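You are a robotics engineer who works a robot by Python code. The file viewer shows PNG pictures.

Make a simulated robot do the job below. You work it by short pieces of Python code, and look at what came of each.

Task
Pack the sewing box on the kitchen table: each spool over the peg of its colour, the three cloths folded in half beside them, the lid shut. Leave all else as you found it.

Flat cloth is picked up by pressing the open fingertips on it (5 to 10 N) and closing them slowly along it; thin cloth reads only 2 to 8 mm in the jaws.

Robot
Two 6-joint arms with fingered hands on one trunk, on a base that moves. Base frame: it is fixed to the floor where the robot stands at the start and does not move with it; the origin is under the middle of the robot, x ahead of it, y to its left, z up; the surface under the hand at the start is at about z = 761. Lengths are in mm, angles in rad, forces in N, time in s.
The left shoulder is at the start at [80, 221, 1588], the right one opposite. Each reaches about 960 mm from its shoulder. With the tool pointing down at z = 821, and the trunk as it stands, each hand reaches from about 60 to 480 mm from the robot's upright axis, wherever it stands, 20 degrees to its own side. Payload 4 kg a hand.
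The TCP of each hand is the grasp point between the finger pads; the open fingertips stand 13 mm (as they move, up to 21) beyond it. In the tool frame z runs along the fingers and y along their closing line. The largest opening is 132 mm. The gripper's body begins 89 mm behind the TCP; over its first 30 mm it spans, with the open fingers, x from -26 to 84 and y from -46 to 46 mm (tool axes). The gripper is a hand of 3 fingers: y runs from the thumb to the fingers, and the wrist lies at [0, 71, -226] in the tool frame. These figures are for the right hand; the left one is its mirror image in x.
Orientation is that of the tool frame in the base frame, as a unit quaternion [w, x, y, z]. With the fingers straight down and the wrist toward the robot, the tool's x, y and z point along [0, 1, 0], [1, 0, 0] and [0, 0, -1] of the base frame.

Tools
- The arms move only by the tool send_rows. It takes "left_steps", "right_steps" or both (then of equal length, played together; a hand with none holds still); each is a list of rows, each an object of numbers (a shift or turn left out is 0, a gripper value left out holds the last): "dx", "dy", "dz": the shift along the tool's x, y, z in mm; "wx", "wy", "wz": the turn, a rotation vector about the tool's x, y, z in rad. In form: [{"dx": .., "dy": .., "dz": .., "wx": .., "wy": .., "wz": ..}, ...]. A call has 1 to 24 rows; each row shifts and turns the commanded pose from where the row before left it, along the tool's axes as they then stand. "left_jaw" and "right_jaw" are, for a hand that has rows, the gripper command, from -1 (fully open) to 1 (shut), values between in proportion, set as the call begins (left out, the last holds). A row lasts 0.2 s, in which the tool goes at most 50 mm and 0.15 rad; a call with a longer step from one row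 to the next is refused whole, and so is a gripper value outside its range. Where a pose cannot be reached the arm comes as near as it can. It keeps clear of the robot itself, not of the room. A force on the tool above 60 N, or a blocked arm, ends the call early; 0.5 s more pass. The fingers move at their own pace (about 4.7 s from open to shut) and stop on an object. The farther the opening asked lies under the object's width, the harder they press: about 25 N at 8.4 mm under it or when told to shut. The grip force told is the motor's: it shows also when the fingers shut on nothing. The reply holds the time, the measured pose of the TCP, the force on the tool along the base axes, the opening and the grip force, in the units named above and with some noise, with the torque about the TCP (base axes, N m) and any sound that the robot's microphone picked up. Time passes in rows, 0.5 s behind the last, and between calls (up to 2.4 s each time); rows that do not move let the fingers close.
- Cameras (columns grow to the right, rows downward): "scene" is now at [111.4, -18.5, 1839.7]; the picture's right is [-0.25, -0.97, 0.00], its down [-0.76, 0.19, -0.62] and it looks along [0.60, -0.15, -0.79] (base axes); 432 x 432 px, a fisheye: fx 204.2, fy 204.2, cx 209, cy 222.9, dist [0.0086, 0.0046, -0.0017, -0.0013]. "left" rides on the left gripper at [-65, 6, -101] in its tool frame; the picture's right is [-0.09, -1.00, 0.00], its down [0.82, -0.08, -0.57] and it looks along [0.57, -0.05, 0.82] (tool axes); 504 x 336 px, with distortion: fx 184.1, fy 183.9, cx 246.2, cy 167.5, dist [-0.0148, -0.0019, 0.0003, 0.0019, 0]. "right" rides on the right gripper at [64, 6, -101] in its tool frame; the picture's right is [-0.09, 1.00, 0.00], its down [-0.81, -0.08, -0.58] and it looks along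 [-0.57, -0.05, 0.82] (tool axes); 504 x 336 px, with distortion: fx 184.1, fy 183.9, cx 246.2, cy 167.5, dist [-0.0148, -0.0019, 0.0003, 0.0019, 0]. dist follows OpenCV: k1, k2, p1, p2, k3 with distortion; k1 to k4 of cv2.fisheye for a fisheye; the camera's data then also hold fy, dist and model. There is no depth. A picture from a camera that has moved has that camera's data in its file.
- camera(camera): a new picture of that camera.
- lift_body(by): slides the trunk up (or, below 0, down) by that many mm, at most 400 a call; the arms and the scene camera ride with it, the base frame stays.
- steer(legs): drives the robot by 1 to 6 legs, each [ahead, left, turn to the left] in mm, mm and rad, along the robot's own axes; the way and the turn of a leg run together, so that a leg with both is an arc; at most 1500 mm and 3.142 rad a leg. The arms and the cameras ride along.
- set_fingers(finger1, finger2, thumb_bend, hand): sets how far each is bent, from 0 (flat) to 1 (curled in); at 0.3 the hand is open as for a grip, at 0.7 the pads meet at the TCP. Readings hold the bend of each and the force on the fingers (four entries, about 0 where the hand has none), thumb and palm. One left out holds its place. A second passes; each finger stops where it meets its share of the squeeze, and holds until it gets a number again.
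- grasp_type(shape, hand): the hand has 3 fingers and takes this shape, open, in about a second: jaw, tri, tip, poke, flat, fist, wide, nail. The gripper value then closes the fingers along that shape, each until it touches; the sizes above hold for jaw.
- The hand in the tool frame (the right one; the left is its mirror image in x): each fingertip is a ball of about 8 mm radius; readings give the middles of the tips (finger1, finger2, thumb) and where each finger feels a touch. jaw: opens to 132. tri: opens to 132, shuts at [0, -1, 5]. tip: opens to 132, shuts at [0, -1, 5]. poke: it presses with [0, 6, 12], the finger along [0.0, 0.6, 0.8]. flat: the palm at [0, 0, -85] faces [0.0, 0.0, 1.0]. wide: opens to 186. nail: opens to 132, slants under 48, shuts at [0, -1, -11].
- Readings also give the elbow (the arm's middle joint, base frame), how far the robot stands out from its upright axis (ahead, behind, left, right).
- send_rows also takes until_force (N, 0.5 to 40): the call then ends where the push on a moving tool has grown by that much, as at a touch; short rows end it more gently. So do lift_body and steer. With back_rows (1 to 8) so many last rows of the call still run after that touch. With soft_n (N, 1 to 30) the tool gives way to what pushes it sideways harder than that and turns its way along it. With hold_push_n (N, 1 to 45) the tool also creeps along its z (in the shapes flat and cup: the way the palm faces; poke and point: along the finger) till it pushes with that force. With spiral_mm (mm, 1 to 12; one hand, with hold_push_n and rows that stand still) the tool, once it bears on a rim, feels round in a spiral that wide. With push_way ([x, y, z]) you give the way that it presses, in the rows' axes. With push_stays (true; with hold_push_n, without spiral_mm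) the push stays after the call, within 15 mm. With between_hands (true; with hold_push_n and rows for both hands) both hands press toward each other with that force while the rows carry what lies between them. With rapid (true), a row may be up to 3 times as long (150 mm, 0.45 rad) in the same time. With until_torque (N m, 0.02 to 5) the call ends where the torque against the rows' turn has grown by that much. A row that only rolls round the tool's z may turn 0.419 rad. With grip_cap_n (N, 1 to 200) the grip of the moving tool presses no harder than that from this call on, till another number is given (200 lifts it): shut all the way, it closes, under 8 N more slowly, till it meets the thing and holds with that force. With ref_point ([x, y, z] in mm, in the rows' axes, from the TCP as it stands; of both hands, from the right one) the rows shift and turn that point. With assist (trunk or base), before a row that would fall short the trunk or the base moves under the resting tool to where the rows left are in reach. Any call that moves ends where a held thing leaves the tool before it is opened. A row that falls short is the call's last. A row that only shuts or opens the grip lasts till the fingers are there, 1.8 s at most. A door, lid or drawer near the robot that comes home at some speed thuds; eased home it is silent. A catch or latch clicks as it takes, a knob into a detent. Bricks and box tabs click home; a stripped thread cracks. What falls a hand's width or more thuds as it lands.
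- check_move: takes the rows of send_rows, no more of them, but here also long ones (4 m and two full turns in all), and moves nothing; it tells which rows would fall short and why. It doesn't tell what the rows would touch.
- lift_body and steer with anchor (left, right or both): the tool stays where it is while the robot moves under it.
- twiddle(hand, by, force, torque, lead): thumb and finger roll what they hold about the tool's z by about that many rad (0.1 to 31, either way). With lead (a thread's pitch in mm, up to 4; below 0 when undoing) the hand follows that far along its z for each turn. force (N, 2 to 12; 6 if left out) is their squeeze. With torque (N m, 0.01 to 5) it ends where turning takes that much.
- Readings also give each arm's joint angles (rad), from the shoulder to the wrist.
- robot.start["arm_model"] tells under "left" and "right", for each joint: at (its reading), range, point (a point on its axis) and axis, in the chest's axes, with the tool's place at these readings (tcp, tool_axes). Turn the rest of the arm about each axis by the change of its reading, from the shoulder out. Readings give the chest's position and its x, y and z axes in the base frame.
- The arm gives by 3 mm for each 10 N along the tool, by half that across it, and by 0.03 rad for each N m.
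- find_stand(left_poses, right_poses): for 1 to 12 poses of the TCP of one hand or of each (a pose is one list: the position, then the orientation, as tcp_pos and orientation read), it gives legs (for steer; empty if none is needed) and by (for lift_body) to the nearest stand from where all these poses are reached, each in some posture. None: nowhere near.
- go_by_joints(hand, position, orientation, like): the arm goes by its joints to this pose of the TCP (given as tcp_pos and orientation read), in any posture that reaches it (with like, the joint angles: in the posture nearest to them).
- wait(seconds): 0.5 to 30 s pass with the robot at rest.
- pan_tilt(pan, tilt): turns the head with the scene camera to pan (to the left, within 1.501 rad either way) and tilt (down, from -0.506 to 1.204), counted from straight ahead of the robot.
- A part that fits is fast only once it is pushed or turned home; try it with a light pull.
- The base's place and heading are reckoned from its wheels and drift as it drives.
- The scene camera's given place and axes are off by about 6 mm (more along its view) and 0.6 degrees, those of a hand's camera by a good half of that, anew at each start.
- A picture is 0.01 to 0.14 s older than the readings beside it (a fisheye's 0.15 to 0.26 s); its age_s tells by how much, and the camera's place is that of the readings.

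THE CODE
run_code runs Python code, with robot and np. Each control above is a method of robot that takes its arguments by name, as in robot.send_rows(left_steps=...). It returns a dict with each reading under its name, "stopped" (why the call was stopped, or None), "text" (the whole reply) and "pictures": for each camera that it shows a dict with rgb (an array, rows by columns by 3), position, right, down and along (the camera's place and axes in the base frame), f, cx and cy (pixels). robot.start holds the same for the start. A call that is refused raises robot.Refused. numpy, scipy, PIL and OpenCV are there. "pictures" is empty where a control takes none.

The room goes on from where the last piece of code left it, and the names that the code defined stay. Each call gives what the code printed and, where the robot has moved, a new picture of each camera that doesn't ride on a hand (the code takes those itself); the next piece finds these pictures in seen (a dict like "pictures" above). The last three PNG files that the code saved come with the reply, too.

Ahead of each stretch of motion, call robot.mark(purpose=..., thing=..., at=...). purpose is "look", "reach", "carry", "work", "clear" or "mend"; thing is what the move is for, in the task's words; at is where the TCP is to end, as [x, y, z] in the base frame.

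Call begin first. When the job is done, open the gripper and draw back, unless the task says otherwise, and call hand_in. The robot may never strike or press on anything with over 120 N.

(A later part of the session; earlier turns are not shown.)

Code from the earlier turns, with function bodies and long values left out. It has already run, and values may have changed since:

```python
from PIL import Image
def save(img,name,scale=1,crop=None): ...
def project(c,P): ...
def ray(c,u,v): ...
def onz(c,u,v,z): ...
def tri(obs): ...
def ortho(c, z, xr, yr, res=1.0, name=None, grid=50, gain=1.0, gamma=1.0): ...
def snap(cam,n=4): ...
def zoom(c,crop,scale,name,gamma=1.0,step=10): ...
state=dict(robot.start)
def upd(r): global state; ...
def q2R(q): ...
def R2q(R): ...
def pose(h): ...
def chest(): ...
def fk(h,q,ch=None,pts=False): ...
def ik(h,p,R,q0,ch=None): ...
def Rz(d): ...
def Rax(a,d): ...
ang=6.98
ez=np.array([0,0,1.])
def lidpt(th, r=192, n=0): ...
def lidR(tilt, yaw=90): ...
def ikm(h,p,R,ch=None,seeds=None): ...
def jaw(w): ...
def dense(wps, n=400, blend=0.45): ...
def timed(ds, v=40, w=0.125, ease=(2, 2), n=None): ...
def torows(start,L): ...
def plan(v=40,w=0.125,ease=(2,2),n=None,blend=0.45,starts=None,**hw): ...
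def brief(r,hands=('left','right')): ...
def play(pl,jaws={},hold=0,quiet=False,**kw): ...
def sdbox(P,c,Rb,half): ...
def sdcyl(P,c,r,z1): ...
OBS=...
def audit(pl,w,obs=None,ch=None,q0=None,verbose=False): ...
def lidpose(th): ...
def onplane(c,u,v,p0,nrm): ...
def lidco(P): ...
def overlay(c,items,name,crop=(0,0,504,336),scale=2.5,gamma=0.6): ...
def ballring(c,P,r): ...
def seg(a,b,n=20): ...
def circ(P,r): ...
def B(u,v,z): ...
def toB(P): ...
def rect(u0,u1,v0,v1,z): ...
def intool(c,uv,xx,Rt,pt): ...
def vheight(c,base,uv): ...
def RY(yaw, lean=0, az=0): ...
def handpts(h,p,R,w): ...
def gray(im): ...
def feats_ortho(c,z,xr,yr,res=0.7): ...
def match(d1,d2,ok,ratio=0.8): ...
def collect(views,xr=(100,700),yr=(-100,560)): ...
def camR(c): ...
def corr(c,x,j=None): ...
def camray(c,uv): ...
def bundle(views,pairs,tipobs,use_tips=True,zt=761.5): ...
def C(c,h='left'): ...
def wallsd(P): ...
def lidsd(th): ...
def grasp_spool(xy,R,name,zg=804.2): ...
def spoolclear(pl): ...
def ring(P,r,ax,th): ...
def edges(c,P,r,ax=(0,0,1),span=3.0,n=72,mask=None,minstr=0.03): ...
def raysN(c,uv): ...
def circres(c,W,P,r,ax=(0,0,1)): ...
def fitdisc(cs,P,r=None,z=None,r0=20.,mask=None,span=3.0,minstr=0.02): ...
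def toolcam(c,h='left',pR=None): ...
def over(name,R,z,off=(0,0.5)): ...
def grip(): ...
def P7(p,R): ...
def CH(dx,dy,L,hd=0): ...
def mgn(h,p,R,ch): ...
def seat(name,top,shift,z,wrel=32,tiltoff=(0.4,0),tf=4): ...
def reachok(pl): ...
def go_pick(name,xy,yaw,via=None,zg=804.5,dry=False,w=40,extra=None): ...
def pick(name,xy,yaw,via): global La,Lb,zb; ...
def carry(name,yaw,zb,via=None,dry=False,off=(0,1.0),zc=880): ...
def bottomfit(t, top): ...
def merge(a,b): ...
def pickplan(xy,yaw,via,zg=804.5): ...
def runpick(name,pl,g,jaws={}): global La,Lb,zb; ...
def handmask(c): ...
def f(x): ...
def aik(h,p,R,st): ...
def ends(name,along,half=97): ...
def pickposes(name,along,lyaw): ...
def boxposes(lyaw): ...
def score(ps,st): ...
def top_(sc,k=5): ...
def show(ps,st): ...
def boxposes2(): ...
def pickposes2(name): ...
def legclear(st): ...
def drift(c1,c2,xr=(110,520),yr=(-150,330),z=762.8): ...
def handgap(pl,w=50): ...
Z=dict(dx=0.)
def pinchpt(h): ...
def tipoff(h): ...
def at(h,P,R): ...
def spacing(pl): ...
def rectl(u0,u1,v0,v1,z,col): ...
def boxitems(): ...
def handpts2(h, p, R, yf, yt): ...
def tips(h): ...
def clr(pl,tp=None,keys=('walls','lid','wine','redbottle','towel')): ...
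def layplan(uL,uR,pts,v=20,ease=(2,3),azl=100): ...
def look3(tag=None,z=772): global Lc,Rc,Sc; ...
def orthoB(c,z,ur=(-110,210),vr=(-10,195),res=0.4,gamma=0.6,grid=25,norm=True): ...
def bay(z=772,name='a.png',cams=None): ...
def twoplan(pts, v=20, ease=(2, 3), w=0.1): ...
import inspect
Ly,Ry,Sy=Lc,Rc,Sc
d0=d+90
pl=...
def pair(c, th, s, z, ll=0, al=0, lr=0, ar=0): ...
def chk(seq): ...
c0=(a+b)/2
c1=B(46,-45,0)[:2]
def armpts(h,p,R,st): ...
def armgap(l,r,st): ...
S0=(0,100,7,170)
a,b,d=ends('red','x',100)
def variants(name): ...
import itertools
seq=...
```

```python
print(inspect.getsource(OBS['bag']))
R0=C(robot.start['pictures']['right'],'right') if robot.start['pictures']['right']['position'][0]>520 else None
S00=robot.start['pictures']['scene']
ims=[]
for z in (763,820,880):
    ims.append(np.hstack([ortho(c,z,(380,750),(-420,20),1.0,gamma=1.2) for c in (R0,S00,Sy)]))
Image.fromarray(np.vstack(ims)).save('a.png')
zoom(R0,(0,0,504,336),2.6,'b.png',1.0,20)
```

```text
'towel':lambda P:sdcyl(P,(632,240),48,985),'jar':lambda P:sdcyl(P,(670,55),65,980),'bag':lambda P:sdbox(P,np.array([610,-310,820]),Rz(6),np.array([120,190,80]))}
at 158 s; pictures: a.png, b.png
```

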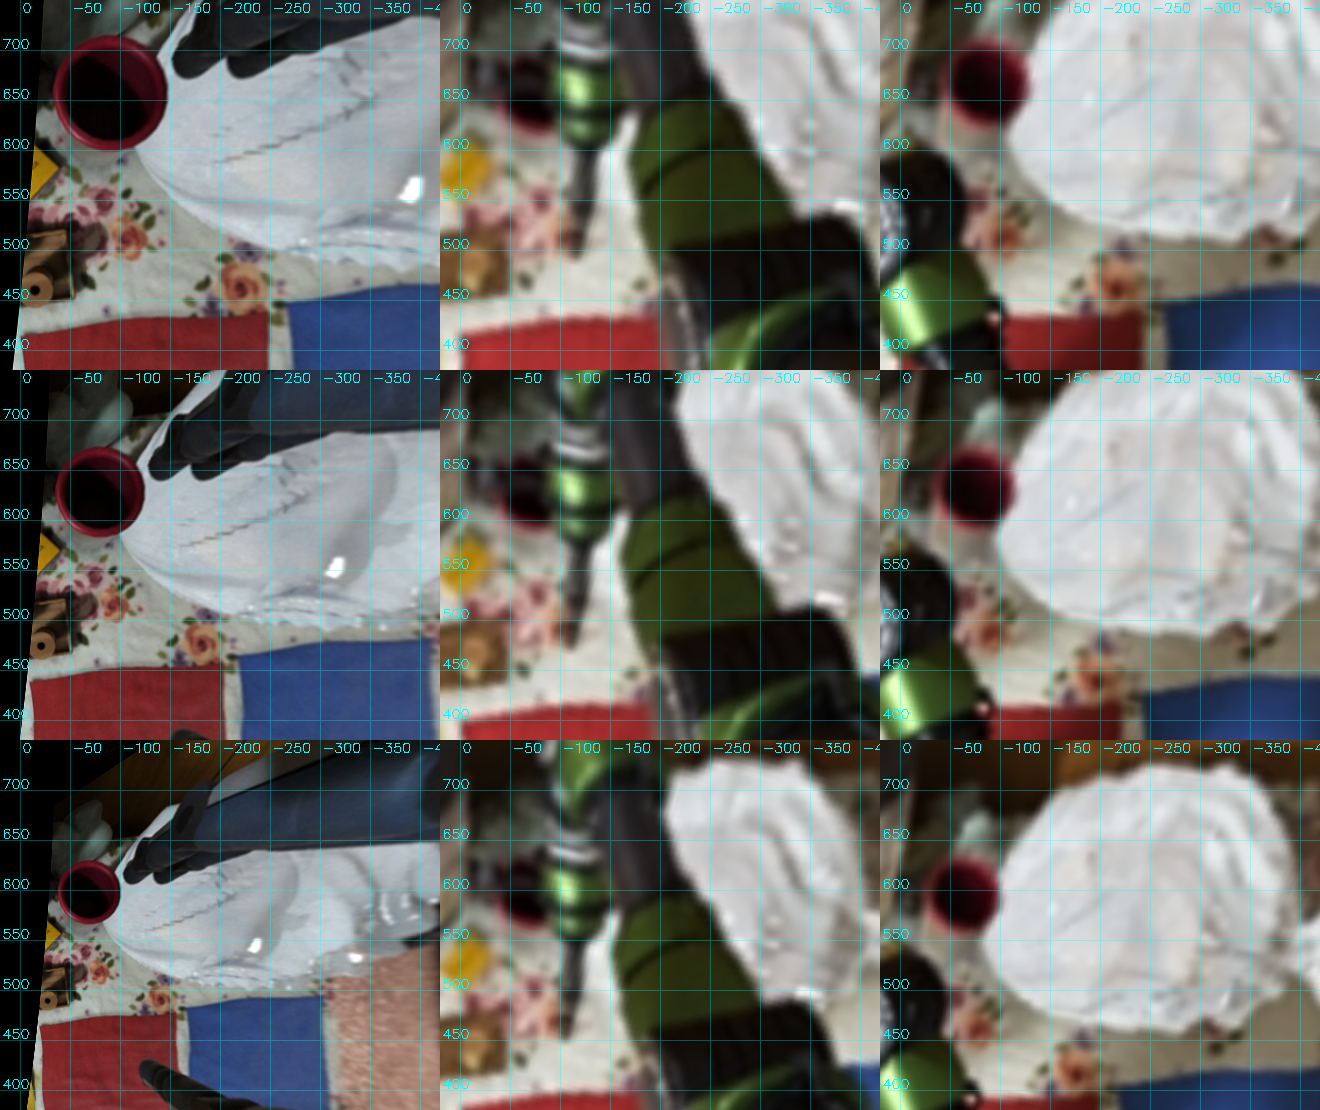

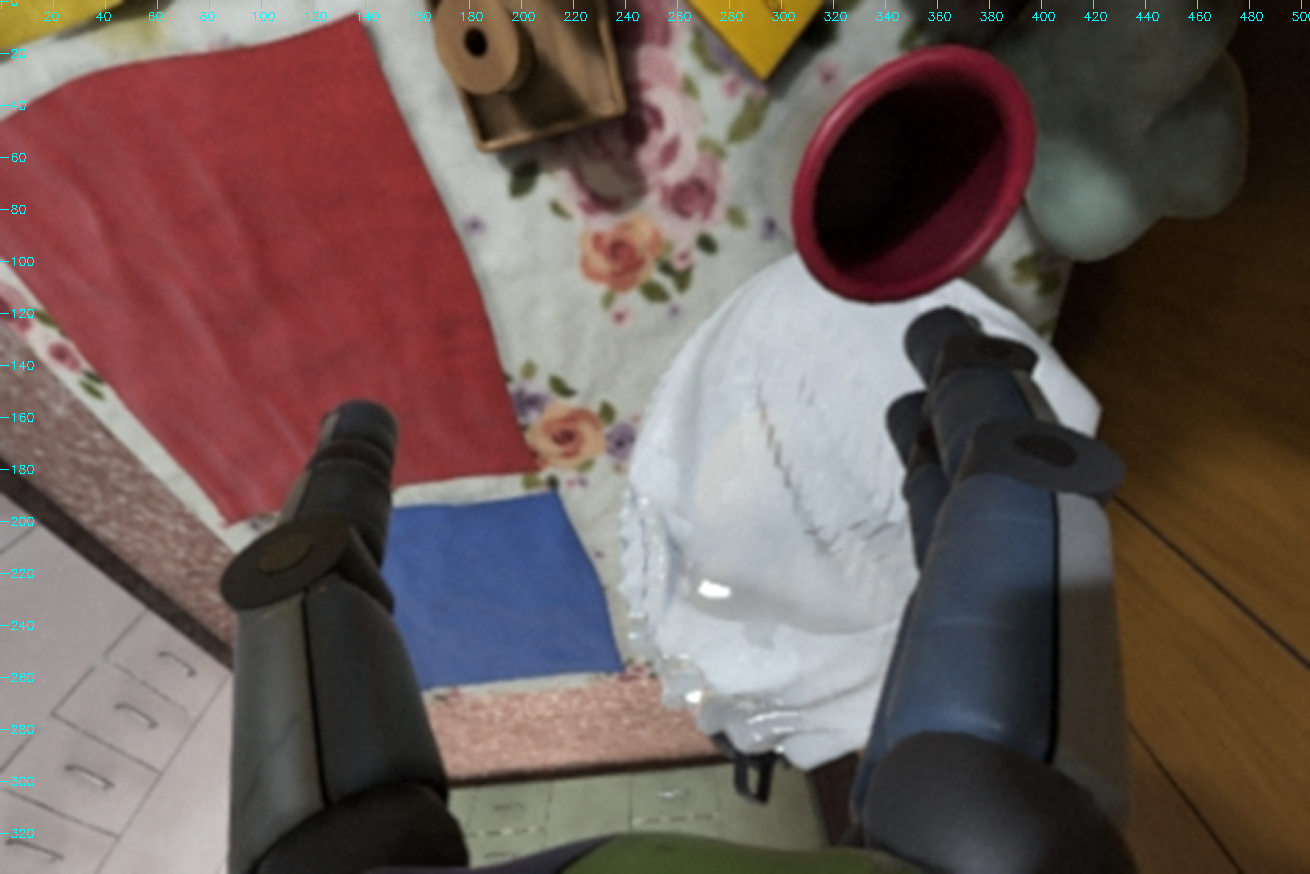

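```python
robot.mark(purpose='reach',thing='red cloth',at=[205,-145,776])
r=upd(robot.steer(legs=[[0,-190,0]]));brief(r);print(state['robot x, y, heading'])
Lc=C(snap('left',3));Rc=C(snap('right',3),'right');Sc=snap('scene',6)
zoom(Lc,(0,0,504,336),2.6,'a.png',0.7,20);zoom(Rc,(0,0,504,336),2.6,'b.png',0.7,20)
Image.fromarray(np.hstack([ortho(c,764,(140,470),(-300,30),0.6,gamma=0.7,grid=25) for c in (Lc,Rc)])).save('c.png')
print(drift(R0,Rc,xr=(400,560),yr=(-300,-40)),drift(Ry,Rc))
```

```text
t 160.4 stopped: None
  left p [214.9, -117.8, 870.2] F [-0.4, 0.0, 0.2] T [0.01, -0.04, 0.02] w 38.1 grip 0.1 ff [0.0, 0.0, 0.0, 0.0, 0.1, 0.0] q [-1.075, -0.408, 0.0, 2.197, 0.354, -1.176, 2.595]
  right p [394.3, -86.5, 869.5] F [-0.5, 0.3, -0.3] T [-0.08, -0.07, -0.01] w 38.4 grip 0.0 ff [0.1, 0.0, 0.1, 0.0, 0.0, 0.0] q [-0.36, -0.194, 0.0, 2.03, 0.639, -1.534, 2.028]
[22.9, -89.8, 0.124]
(4, array([ 1.3 , -0.92]), array([0.08, 0.16])) (19, array([-0.56, -4.29]), array([0.28, 0.4 ]))
at 160 s; pictures: scene, a.png, b.png, c.png
```

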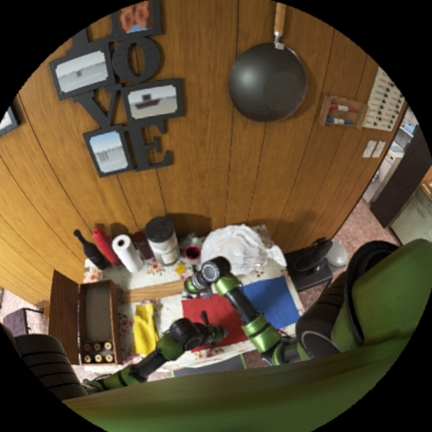

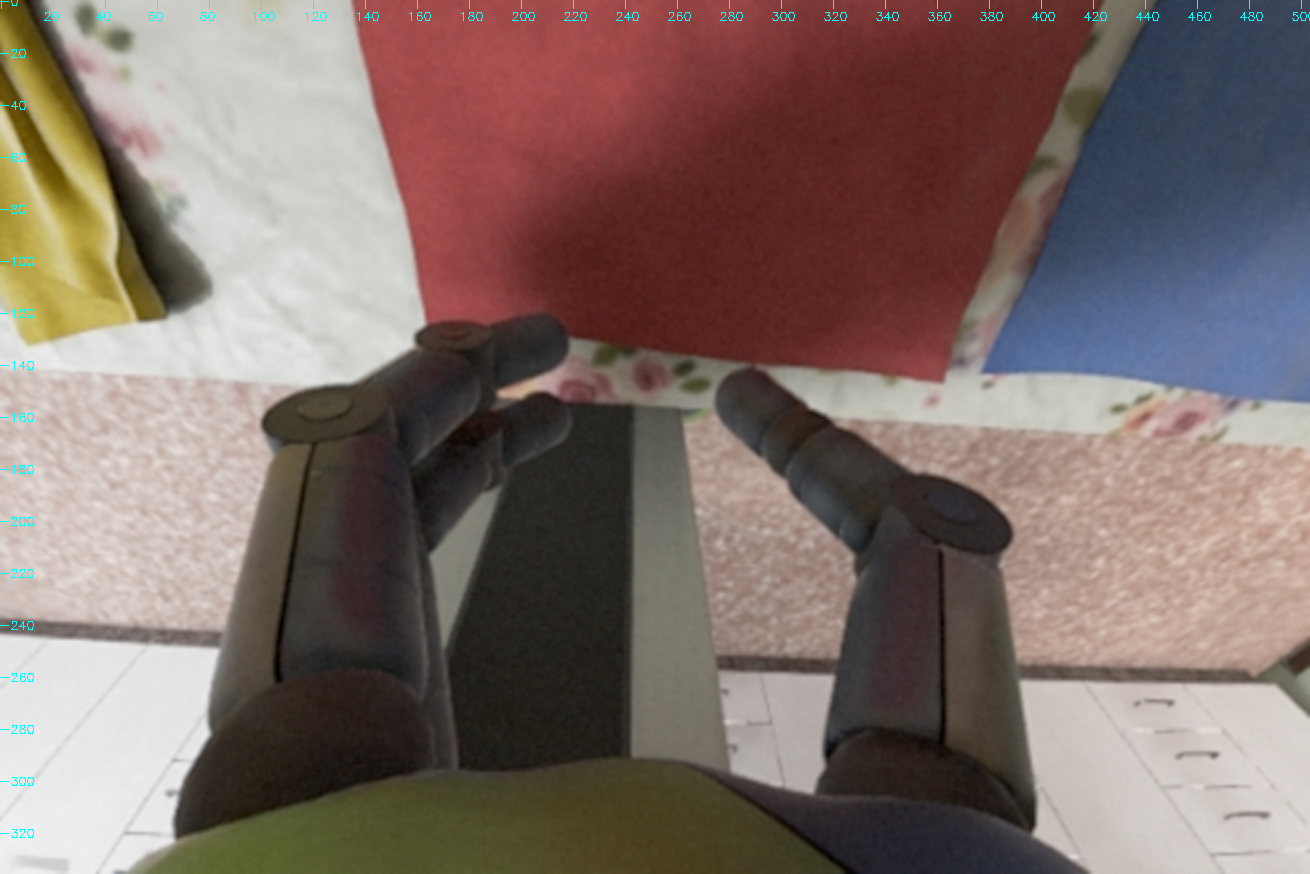

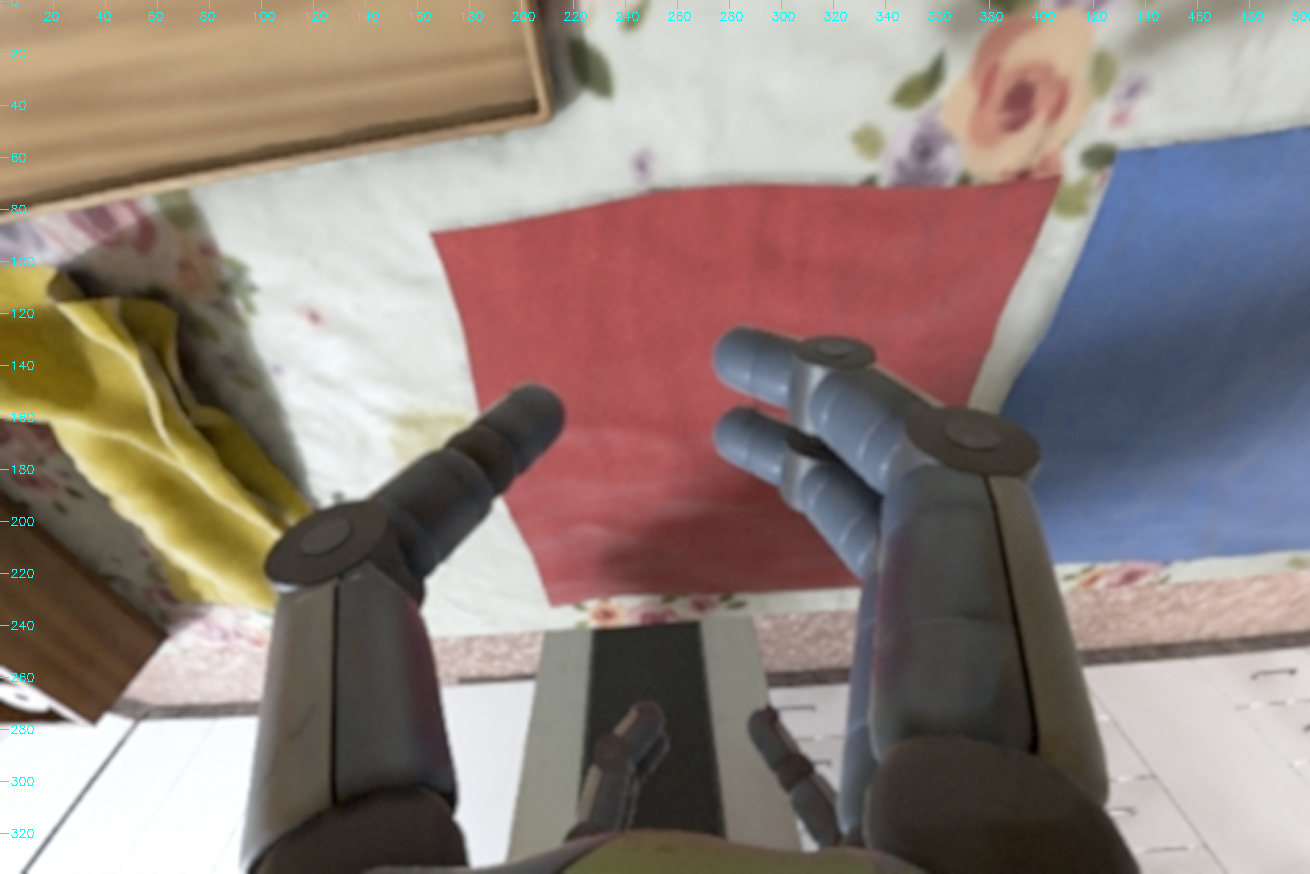

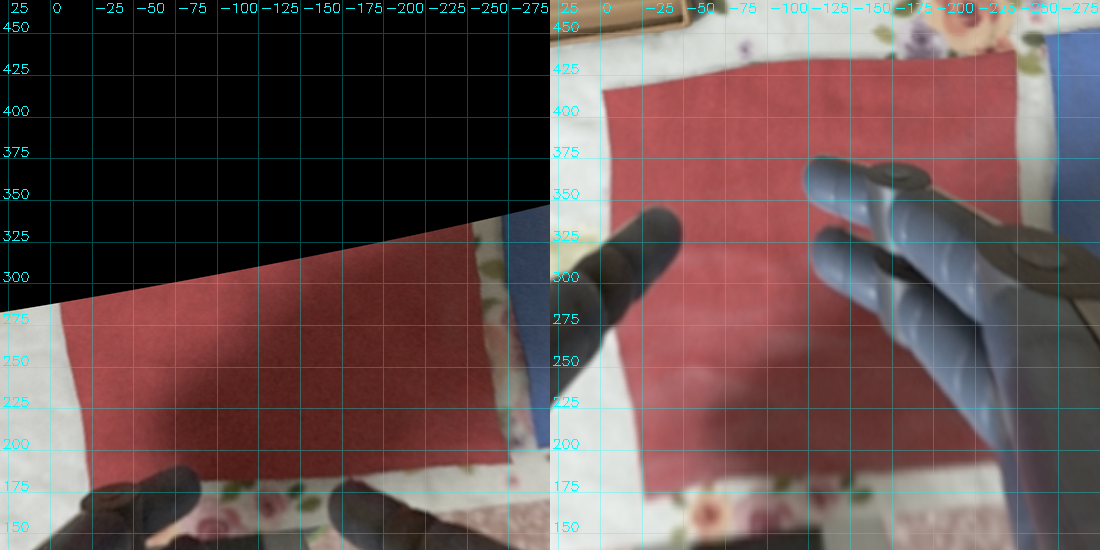

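```python
def corner_fit(c,guess,z=764.5):
    return [onz(c,u,v,z)[:2].round(1) for u,v in guess]
print(corner_fit(Rc,[(165,88.5),(407,67.5),(211.5,232.5)]),corner_fit(Lc,[(363,146.5)]))
pa=np.array([205,-148.]);pb=np.array([412,-126.5]);d=np.degrees(np.arctan2(*(pb-pa)[::-1]));print(d)
pl=plan(left=[(np.r_[pa+[2,4],815],RY(d+90)),(np.r_[pa,782],RY(d+90))],right=[(np.r_[pb+[-2,5],815],RY(d-90)),(np.r_[pb,782],RY(d-90))],v=26,ease=(1,3))
ok=reachok(pl);print(ok)
if ok:
    r=play(pl)
    rows=[dict(dz=2.)]+[dict(dx=0.)]*4
    r=upd(robot.send_rows(left_steps=rows,right_steps=rows,hold_push_n=6));brief(r)
    print(state['left_fingertips'],state['right_fingertips'])
    Lc=C(snap('left',3));Rc=C(snap('right',3),'right')
    zoom(Lc,(0,0,504,336),2.6,'a.png',0.7,20);zoom(Rc,(0,0,504,336),2.6,'b.png',0.7,20)
```

```text
[array([416.7,  -1.4]), array([ 439.8, -247.7]), array([172.2, -27.1])] [array([ 193.2, -277.4])]
5.929748767775741
True
t 162.2 stopped: None
  left p [205.2, -146.8, 781.8] F [0.3, -0.3, 0.6] T [0.06, 0.06, 0.01] w 38.1 grip 0.1 ff [0.0, 0.1, 0.0, 0.1, 0.0, 0.0] q [-1.182, -0.346, 0.0, 1.897, 0.326, -0.923, 2.621]
  right p [412.1, -125.5, 782.1] F [-0.4, 0.5, 0.0] T [-0.1, -0.05, 0.01] w 38.4 grip 0.2 ff [0.0, 0.0, 0.0, 0.1, 0.0, 0.0] q [-0.215, -0.199, 0.0, 1.778, 0.682, -1.421, 1.759]
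  TEXT: ["left joints allow a turn about the tool's z of: [1.745, -0.175]", "right joints allow a turn about the tool's z of: [1.047, -0.873]"]
  err left [ 0.2  1.2 -0.2] [0.1  0.23 0.03]
  err right [0.1 1.  0.1] [ 0.13 -0.22 -0.2 ]
t 163.3 stopped: None
  left p [204.8, -147.0, 775.4] F [0.9, 0.6, 7.5] T [0.26, 0.08, 0.01] w 38.8 grip 0.0 ff [0.0, 0.0, 0.0, 0.0, 0.0, 0.0] q [-1.182, -0.342, 0.0, 1.874, 0.33, -0.908, 2.615]
  right p [411.5, -125.0, 776.1] F [-1.0, -1.6, 8.2] T [-0.01, -0.03, 0.02] w 38.8 grip 0.1 ff [0.0, 0.0, 0.0, 0.0, 0.1, 0.0] q [-0.216, -0.197, 0.0, 1.758, 0.684, -1.401, 1.747]
  TEXT: ["left joints allow a turn about the tool's z of: [1.745, -0.175]", "right joints allow a turn about the tool's z of: [1.047, -1.047]"]
[[-11.3, 27.2, 5.0], [11.8, 27.9, 5.4], [-0.5, -27.4, 4.5]] [[12.0, 27.6, 5.1], [-12.3, 26.5, 5.1], [-0.1, -27.7, 3.8]]
at 163 s; pictures: scene, a.png, b.png
```

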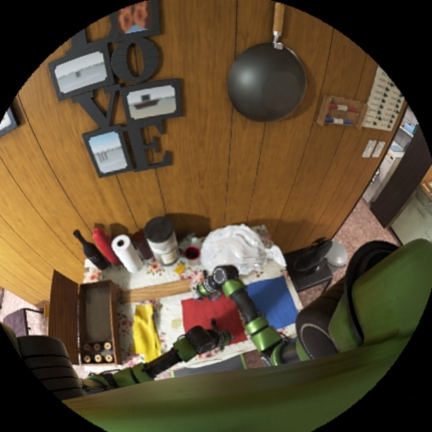

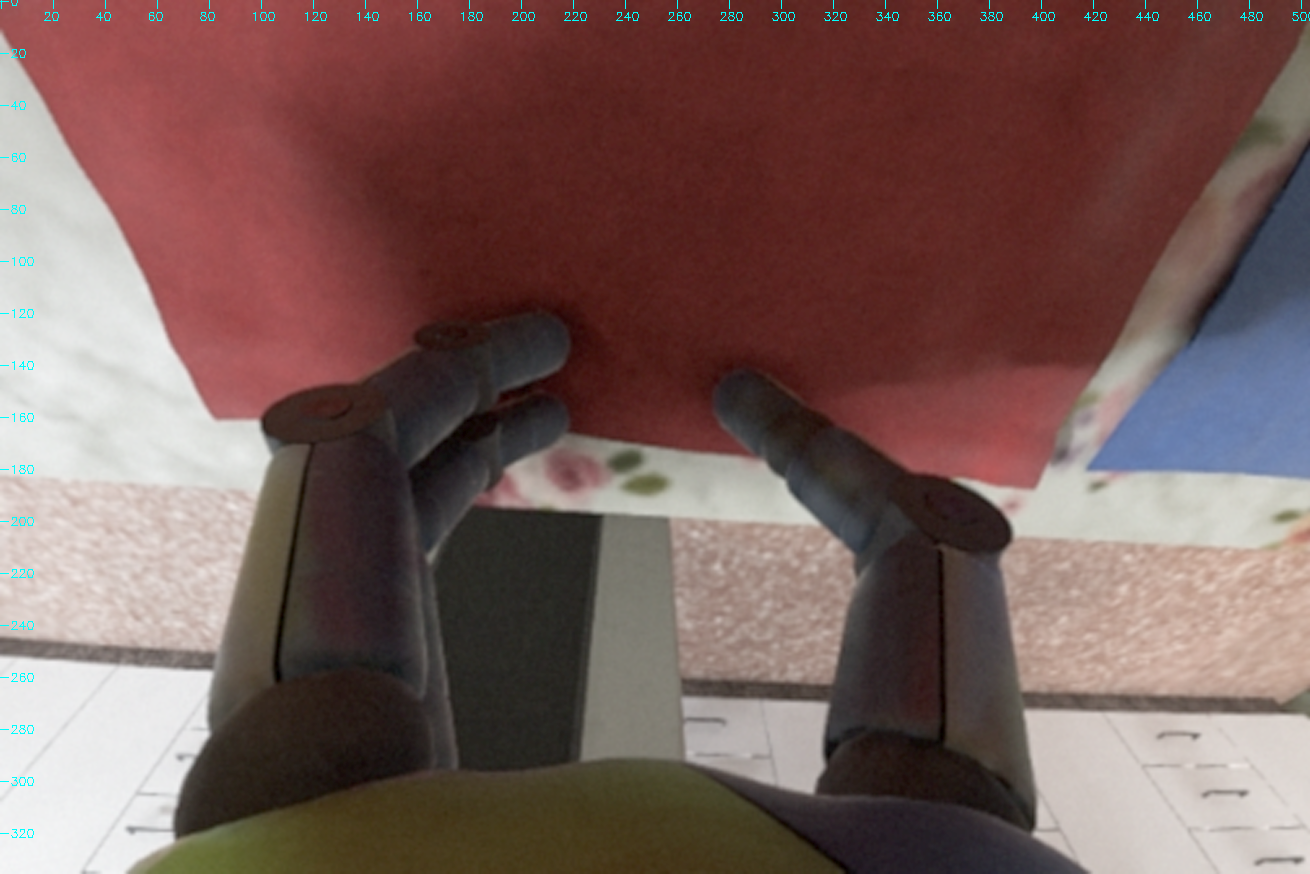

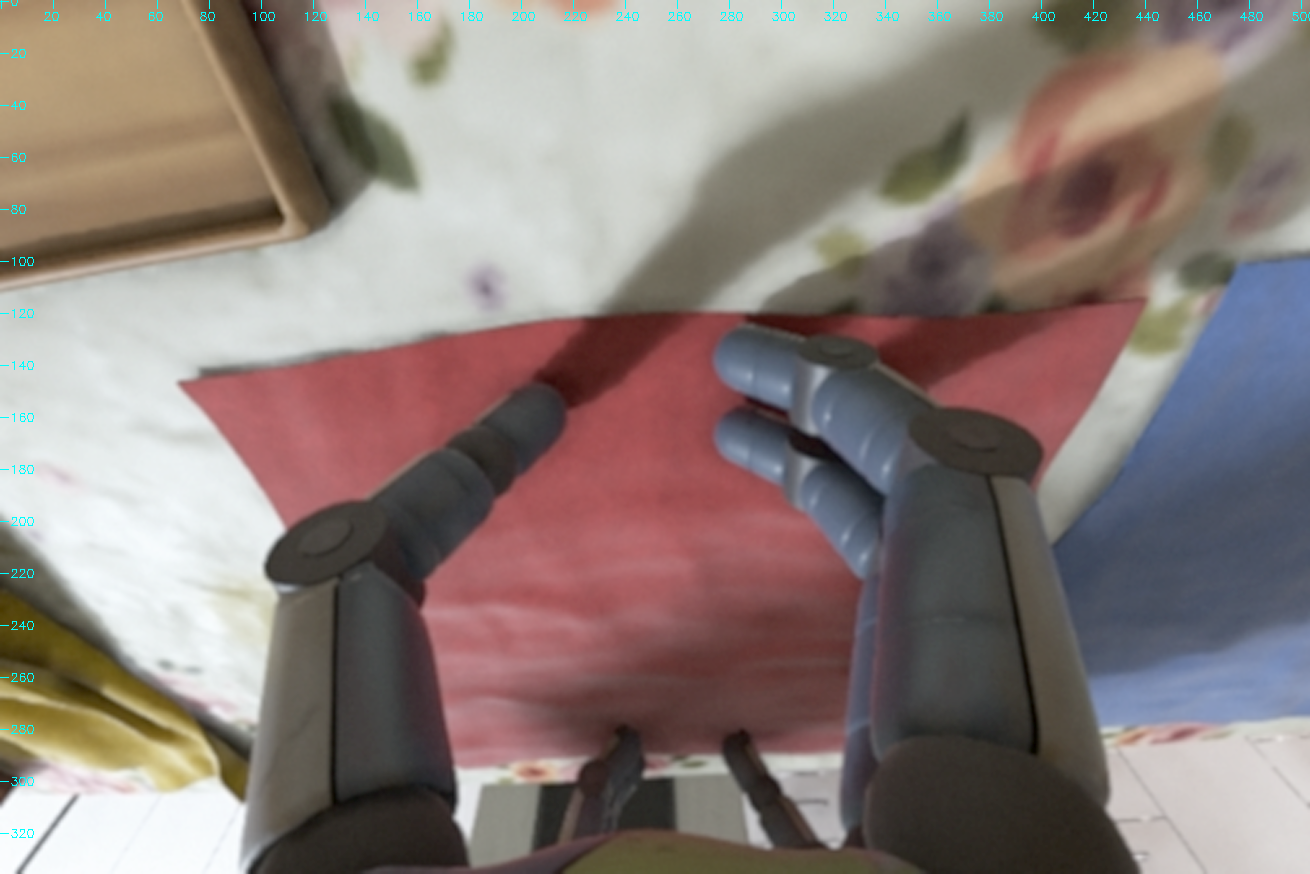

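```python
def avg(n=12):
    rs=[robot.camera(camera='left') for _ in range(n)]
    for h in ('left','right'):
        if h+'_torque' in rs[0]:
            print(h,'F',np.mean([r[h+'_force'] for r in rs],0).round(2),np.std([r[h+'_force'] for r in rs],0).round(2),'T',np.mean([r[h+'_torque'] for r in rs],0).round(3),np.std([r[h+'_torque'] for r in rs],0).round(3))
            print('  tips',np.mean([r[h+'_fingertips'] for r in rs],0).round(1).tolist(),rs[-1].get(h+'_touch'))
    return rs
rs=avg();print([k for k in rs[0]]);print(r['text'])
```

```text
['stopped', 'text', 'taken', 'pictures']
t: 163.3
left_tcp_pos: [204.8, -147.0, 775.4]
left_orientation: [-0.001, -0.053, 0.999, 0.002]
left_force: [0.9, 0.6, 7.5]
left_mean force: [0.08, -0.04, 2.63]
left_torque: [0.26, 0.08, 0.01]
left_width: 38.8
left_finger_force: 0.0
left_shape: jaw
left_bend: [0.58, 0.58, 0.58]
left_finger forces: [0.0, 0.0, 0.0, 0.0, 0.0, 0.0]
left_fingertips: [[-11.3, 27.2, 5.0], [11.8, 27.9, 5.4], [-0.5, -27.4, 4.5]]
left_joint angles: [-1.182, -0.342, 0.0, 1.874, 0.33, -0.908, 2.615]
left_elbow: [31.0, 219.0, 1052.0]
right_tcp_pos: [411.5, -125.0, 776.1]
right_orientation: [-0.001, 0.999, 0.049, 0.003]
right_force: [-1.0, -1.6, 8.2]
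right_mean force: [-0.47, -0.64, 3.33]
right_torque: [-0.01, -0.03, 0.02]
right_width: 38.8
right_finger_force: 0.1
right_shape: jaw
right_bend: [0.58, 0.58, 0.58]
right_finger forces: [0.0, 0.0, 0.0, 0.0, 0.1, 0.0]
right_fingertips: [[12.0, 27.6, 5.1], [-12.3, 26.5, 5.1], [-0.1, -27.7, 3.8]]
right_joint angles: [-0.216, -0.197, 0.0, 1.758, 0.684, -1.401, 1.747]
right_elbow: [95.0, -310.0, 1043.0]
left joints allow a turn about the tool's z of: [1.745, -0.175]
right joints allow a turn about the tool's z of: [1.047, -1.047]
trunk travel left (down, up): [-671.0, 169.0]
robot x, y, heading: [22.8, -89.8, 0.124]
stands out: [470.0, 290.0, 370.0, 310.0]
chest position: [22.8, -88.2, 1418.4]
chest axes: [[0.9924, 0.1231, 0.0], [-0.1231, 0.9924, -0.0001], [0.0, 0.0001, 1.0]]
head pan, tilt: [-0.25, 0.901]
at 163 s; pictures: none, as the robot has not moved
```

```python
robot.mark(purpose='work',thing='red cloth',at=[205,-147,776])
r=upd(robot.send_rows(left_steps=[dict(wx=-0.016),Z,Z],right_steps=[Z,Z,Z],hold_push_n=7));brief(r);print(state['left_fingertips'],state['right_fingertips'],state['left_orientation'])
```

```text
t 164.6 stopped: None
  left p [205.0, -147.5, 775.6] F [-1.0, 0.0, 6.8] T [0.01, 0.02, -0.02] w 37.8 grip 0.1 ff [0.0, 0.0, 0.1, 0.0, 0.0, 0.0] q [-1.185, -0.339, 0.0, 1.874, 0.321, -0.913, 2.621]
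  right p [411.7, -125.7, 776.5] F [-2.2, -0.4, 6.6] T [-0.2, -0.06, -0.03] w 37.2 grip 0.0 ff [0.0, 0.0, 0.1, 0.0, 0.0, 0.0] q [-0.216, -0.197, 0.0, 1.759, 0.681, -1.407, 1.751]
  TEXT: ["left joints allow a turn about the tool's z of: [1.745, -0.175]", "right joints allow a turn about the tool's z of: [1.047, -1.047]"]
[[-11.3, 27.2, 5.0], [11.8, 27.9, 5.4], [0.4, -27.0, 3.9]] [[12.0, 27.6, 5.1], [-12.1, 26.9, 5.7], [-0.1, -27.7, 3.8]] [0.0, -0.052, 0.999, 0.004]
at 165 s; pictures: scene
```

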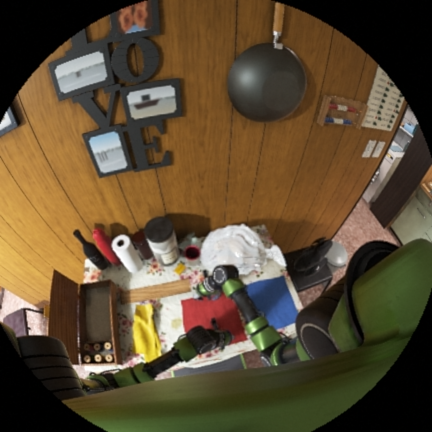

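```python
rows=[Z]*9
r=upd(robot.send_rows(left_steps=rows,right_steps=rows,left_jaw=1,right_jaw=1,hold_push_n=6.5));brief(r);print(state['left_fingertips'],state['right_fingertips'])
Lc=C(snap('left',3));Rc=C(snap('right',3),'right')
zoom(Lc,(0,0,504,336),2.6,'a.png',0.7,20);zoom(Rc,(0,0,504,336),2.6,'b.png',0.7,20)
Image.fromarray(np.hstack([ortho(c,764,(140,470),(-300,30),0.6,gamma=0.7,grid=25) for c in (Lc,Rc)])).save('c.png')
print(pinchpt('left'),pinchpt('right'))
```

```text
t 168.6 stopped: None
  left p [205.9, -146.9, 773.7] F [3.4, 0.7, 5.8] T [0.02, -0.05, 0.08] w 5.6 grip 24.6 ff [0.1, 0.1, 0.0, 0.0, 0.0, 0.0] q [-1.19, -0.337, 0.0, 1.868, 0.309, -0.909, 2.628]
  right p [411.6, -124.9, 776.7] F [-3.1, 1.7, 6.9] T [-0.09, -0.05, 0.02] w 0.0 grip 24.9 ff [0.1, 0.0, 0.0, 0.0, 0.0, 0.0] q [-0.215, -0.197, 0.0, 1.761, 0.686, -1.407, 1.747]
  TEXT: ["left joints allow a turn about the tool's z of: [1.745, -0.175]", "right joints allow a turn about the tool's z of: [1.047, -0.873]"]
[[-12.2, -2.2, 3.4], [11.9, -1.7, 2.4], [-0.4, -14.3, 1.2]] [[12.3, 8.3, 5.4], [-11.5, 9.8, 3.9], [0.2, -5.4, 4.4]]
[ 207.04 -154.92  771.54] [ 412.1  -126.68  772.17]
at 169 s; pictures: scene, a.png, b.png, c.png
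```

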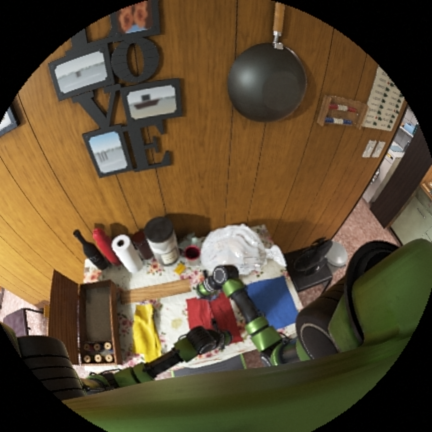

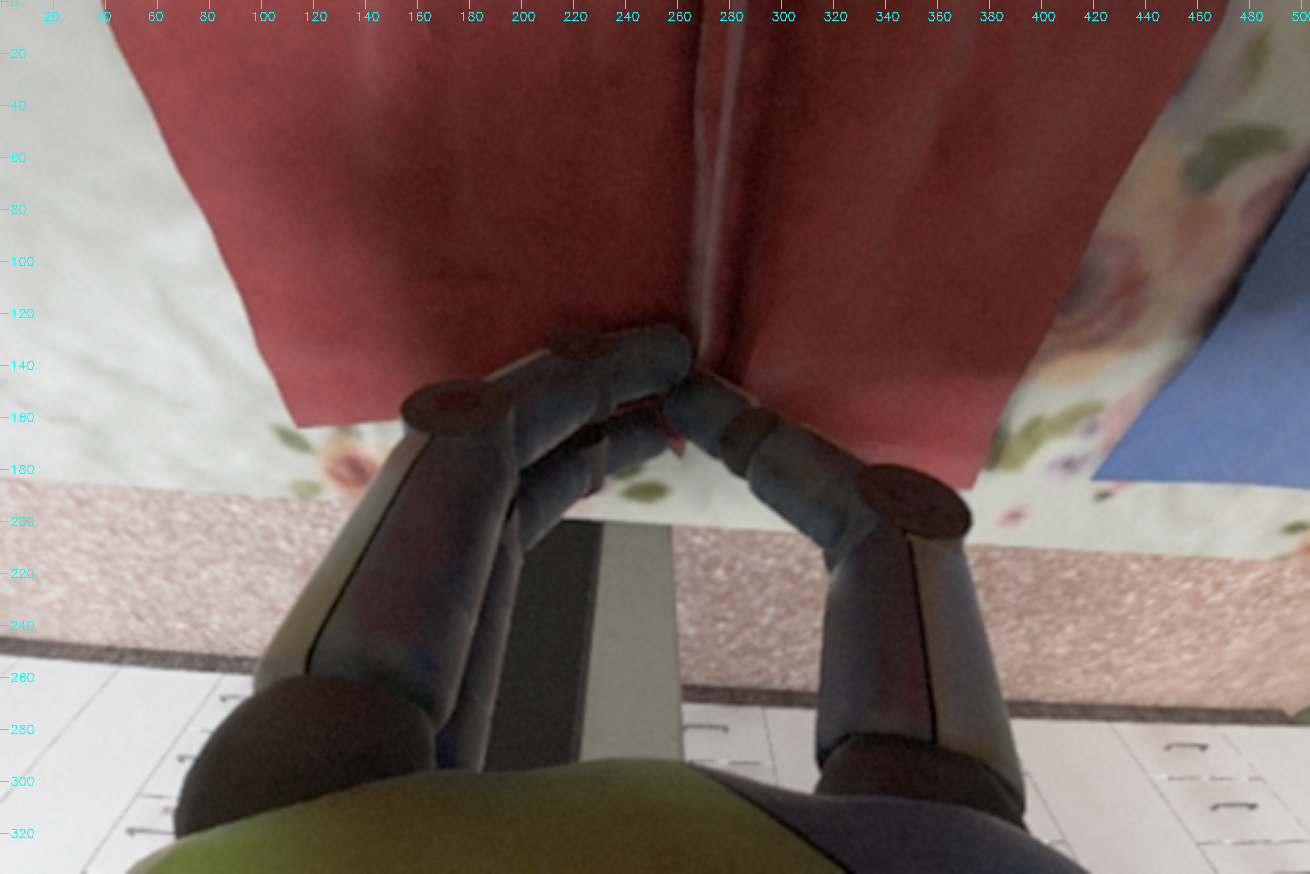

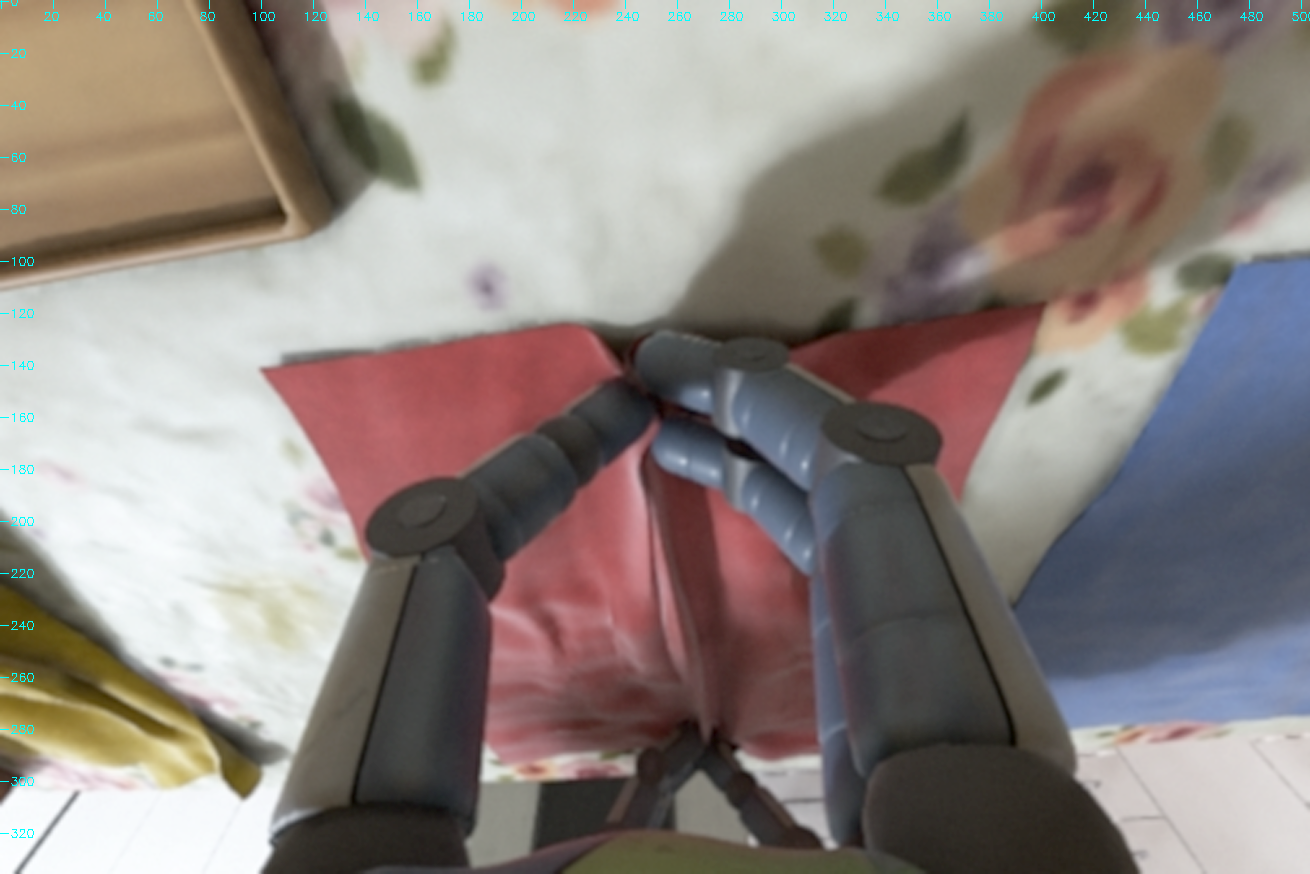

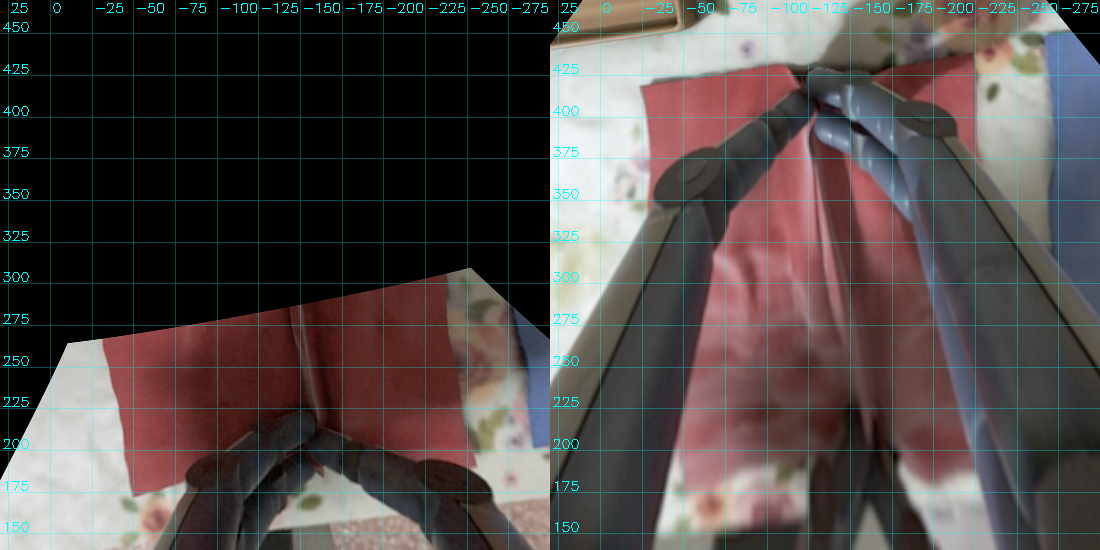

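```python
OFF={h:tipoff(h) for h in ('left','right')}
PL,PR=pinchpt('left'),pinchpt('right');e=(PR-PL);e[2]=0;s0=np.linalg.norm(e);e/=s0;print(s0)
RL,RR=RY(ang+90),RY(ang-90)
RL0,RR0=pose('left')[1],pose('right')[1]
pl=plan(left=[at('left',PL+e*3+ez*4,RL0),at('left',PL+e*4+ez*16,RL0),at('left',PL+e*4+ez*45,RL0)],
        right=[at('right',PR-e*3+ez*4,RR0),at('right',PR-e*4+ez*16,RR0),at('right',PR-e*4+ez*45,RR0)],v=8,ease=(3,0))
print(len(pl[1]['left']),reachok(pl))
robot.mark(purpose='carry',thing='red cloth',at=[float(x) for x in B(-53,133,786)])
r=play(pl);print(state['left_fingertips'],state['right_fingertips'])
Lc=C(snap('left',3));Rc=C(snap('right',3),'right')
zoom(Lc,(0,0,504,336),2.6,'a.png',0.7,20);zoom(Rc,(0,0,504,336),2.6,'b.png',0.7,20)
```

```text
206.9902050523924
8 True
t 171.3 stopped: None
  left p [209.5, -146.3, 815.8] F [0.8, -0.1, -0.4] T [0.02, -0.01, 0.0] w 5.0 grip 25.0 ff [0.0, 0.0, 0.0, 0.1, 0.0, 0.0] q [-1.173, -0.342, 0.0, 1.997, 0.298, -1.035, 2.655]
  right p [408.1, -126.6, 820.0] F [-0.9, 0.2, -0.7] T [-0.05, 0.01, -0.01] w 0.0 grip 25.0 ff [0.0, 0.0, 0.0, 0.0, 0.1, 0.1] q [-0.216, -0.215, 0.0, 1.902, 0.675, -1.504, 1.827]
  TEXT: ["left joints allow a turn about the tool's z of: [1.571, -0.175]", "right joints allow a turn about the tool's z of: [0.873, -0.698]"]
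  err left [-0.64  0.03 -2.9 ] [0.1  0.35 0.  ]
  err right [ 0.16 -1.18 -1.7 ] [0. 0. 0.]
[[-12.2, -2.2, 3.4], [11.9, -1.7, 2.4], [0.1, -12.4, 1.7]] [[12.3, 8.3, 5.4], [-11.3, 7.2, 3.2], [0.4, -4.0, 4.0]]
at 171 s; pictures: scene, a.png, b.png
```

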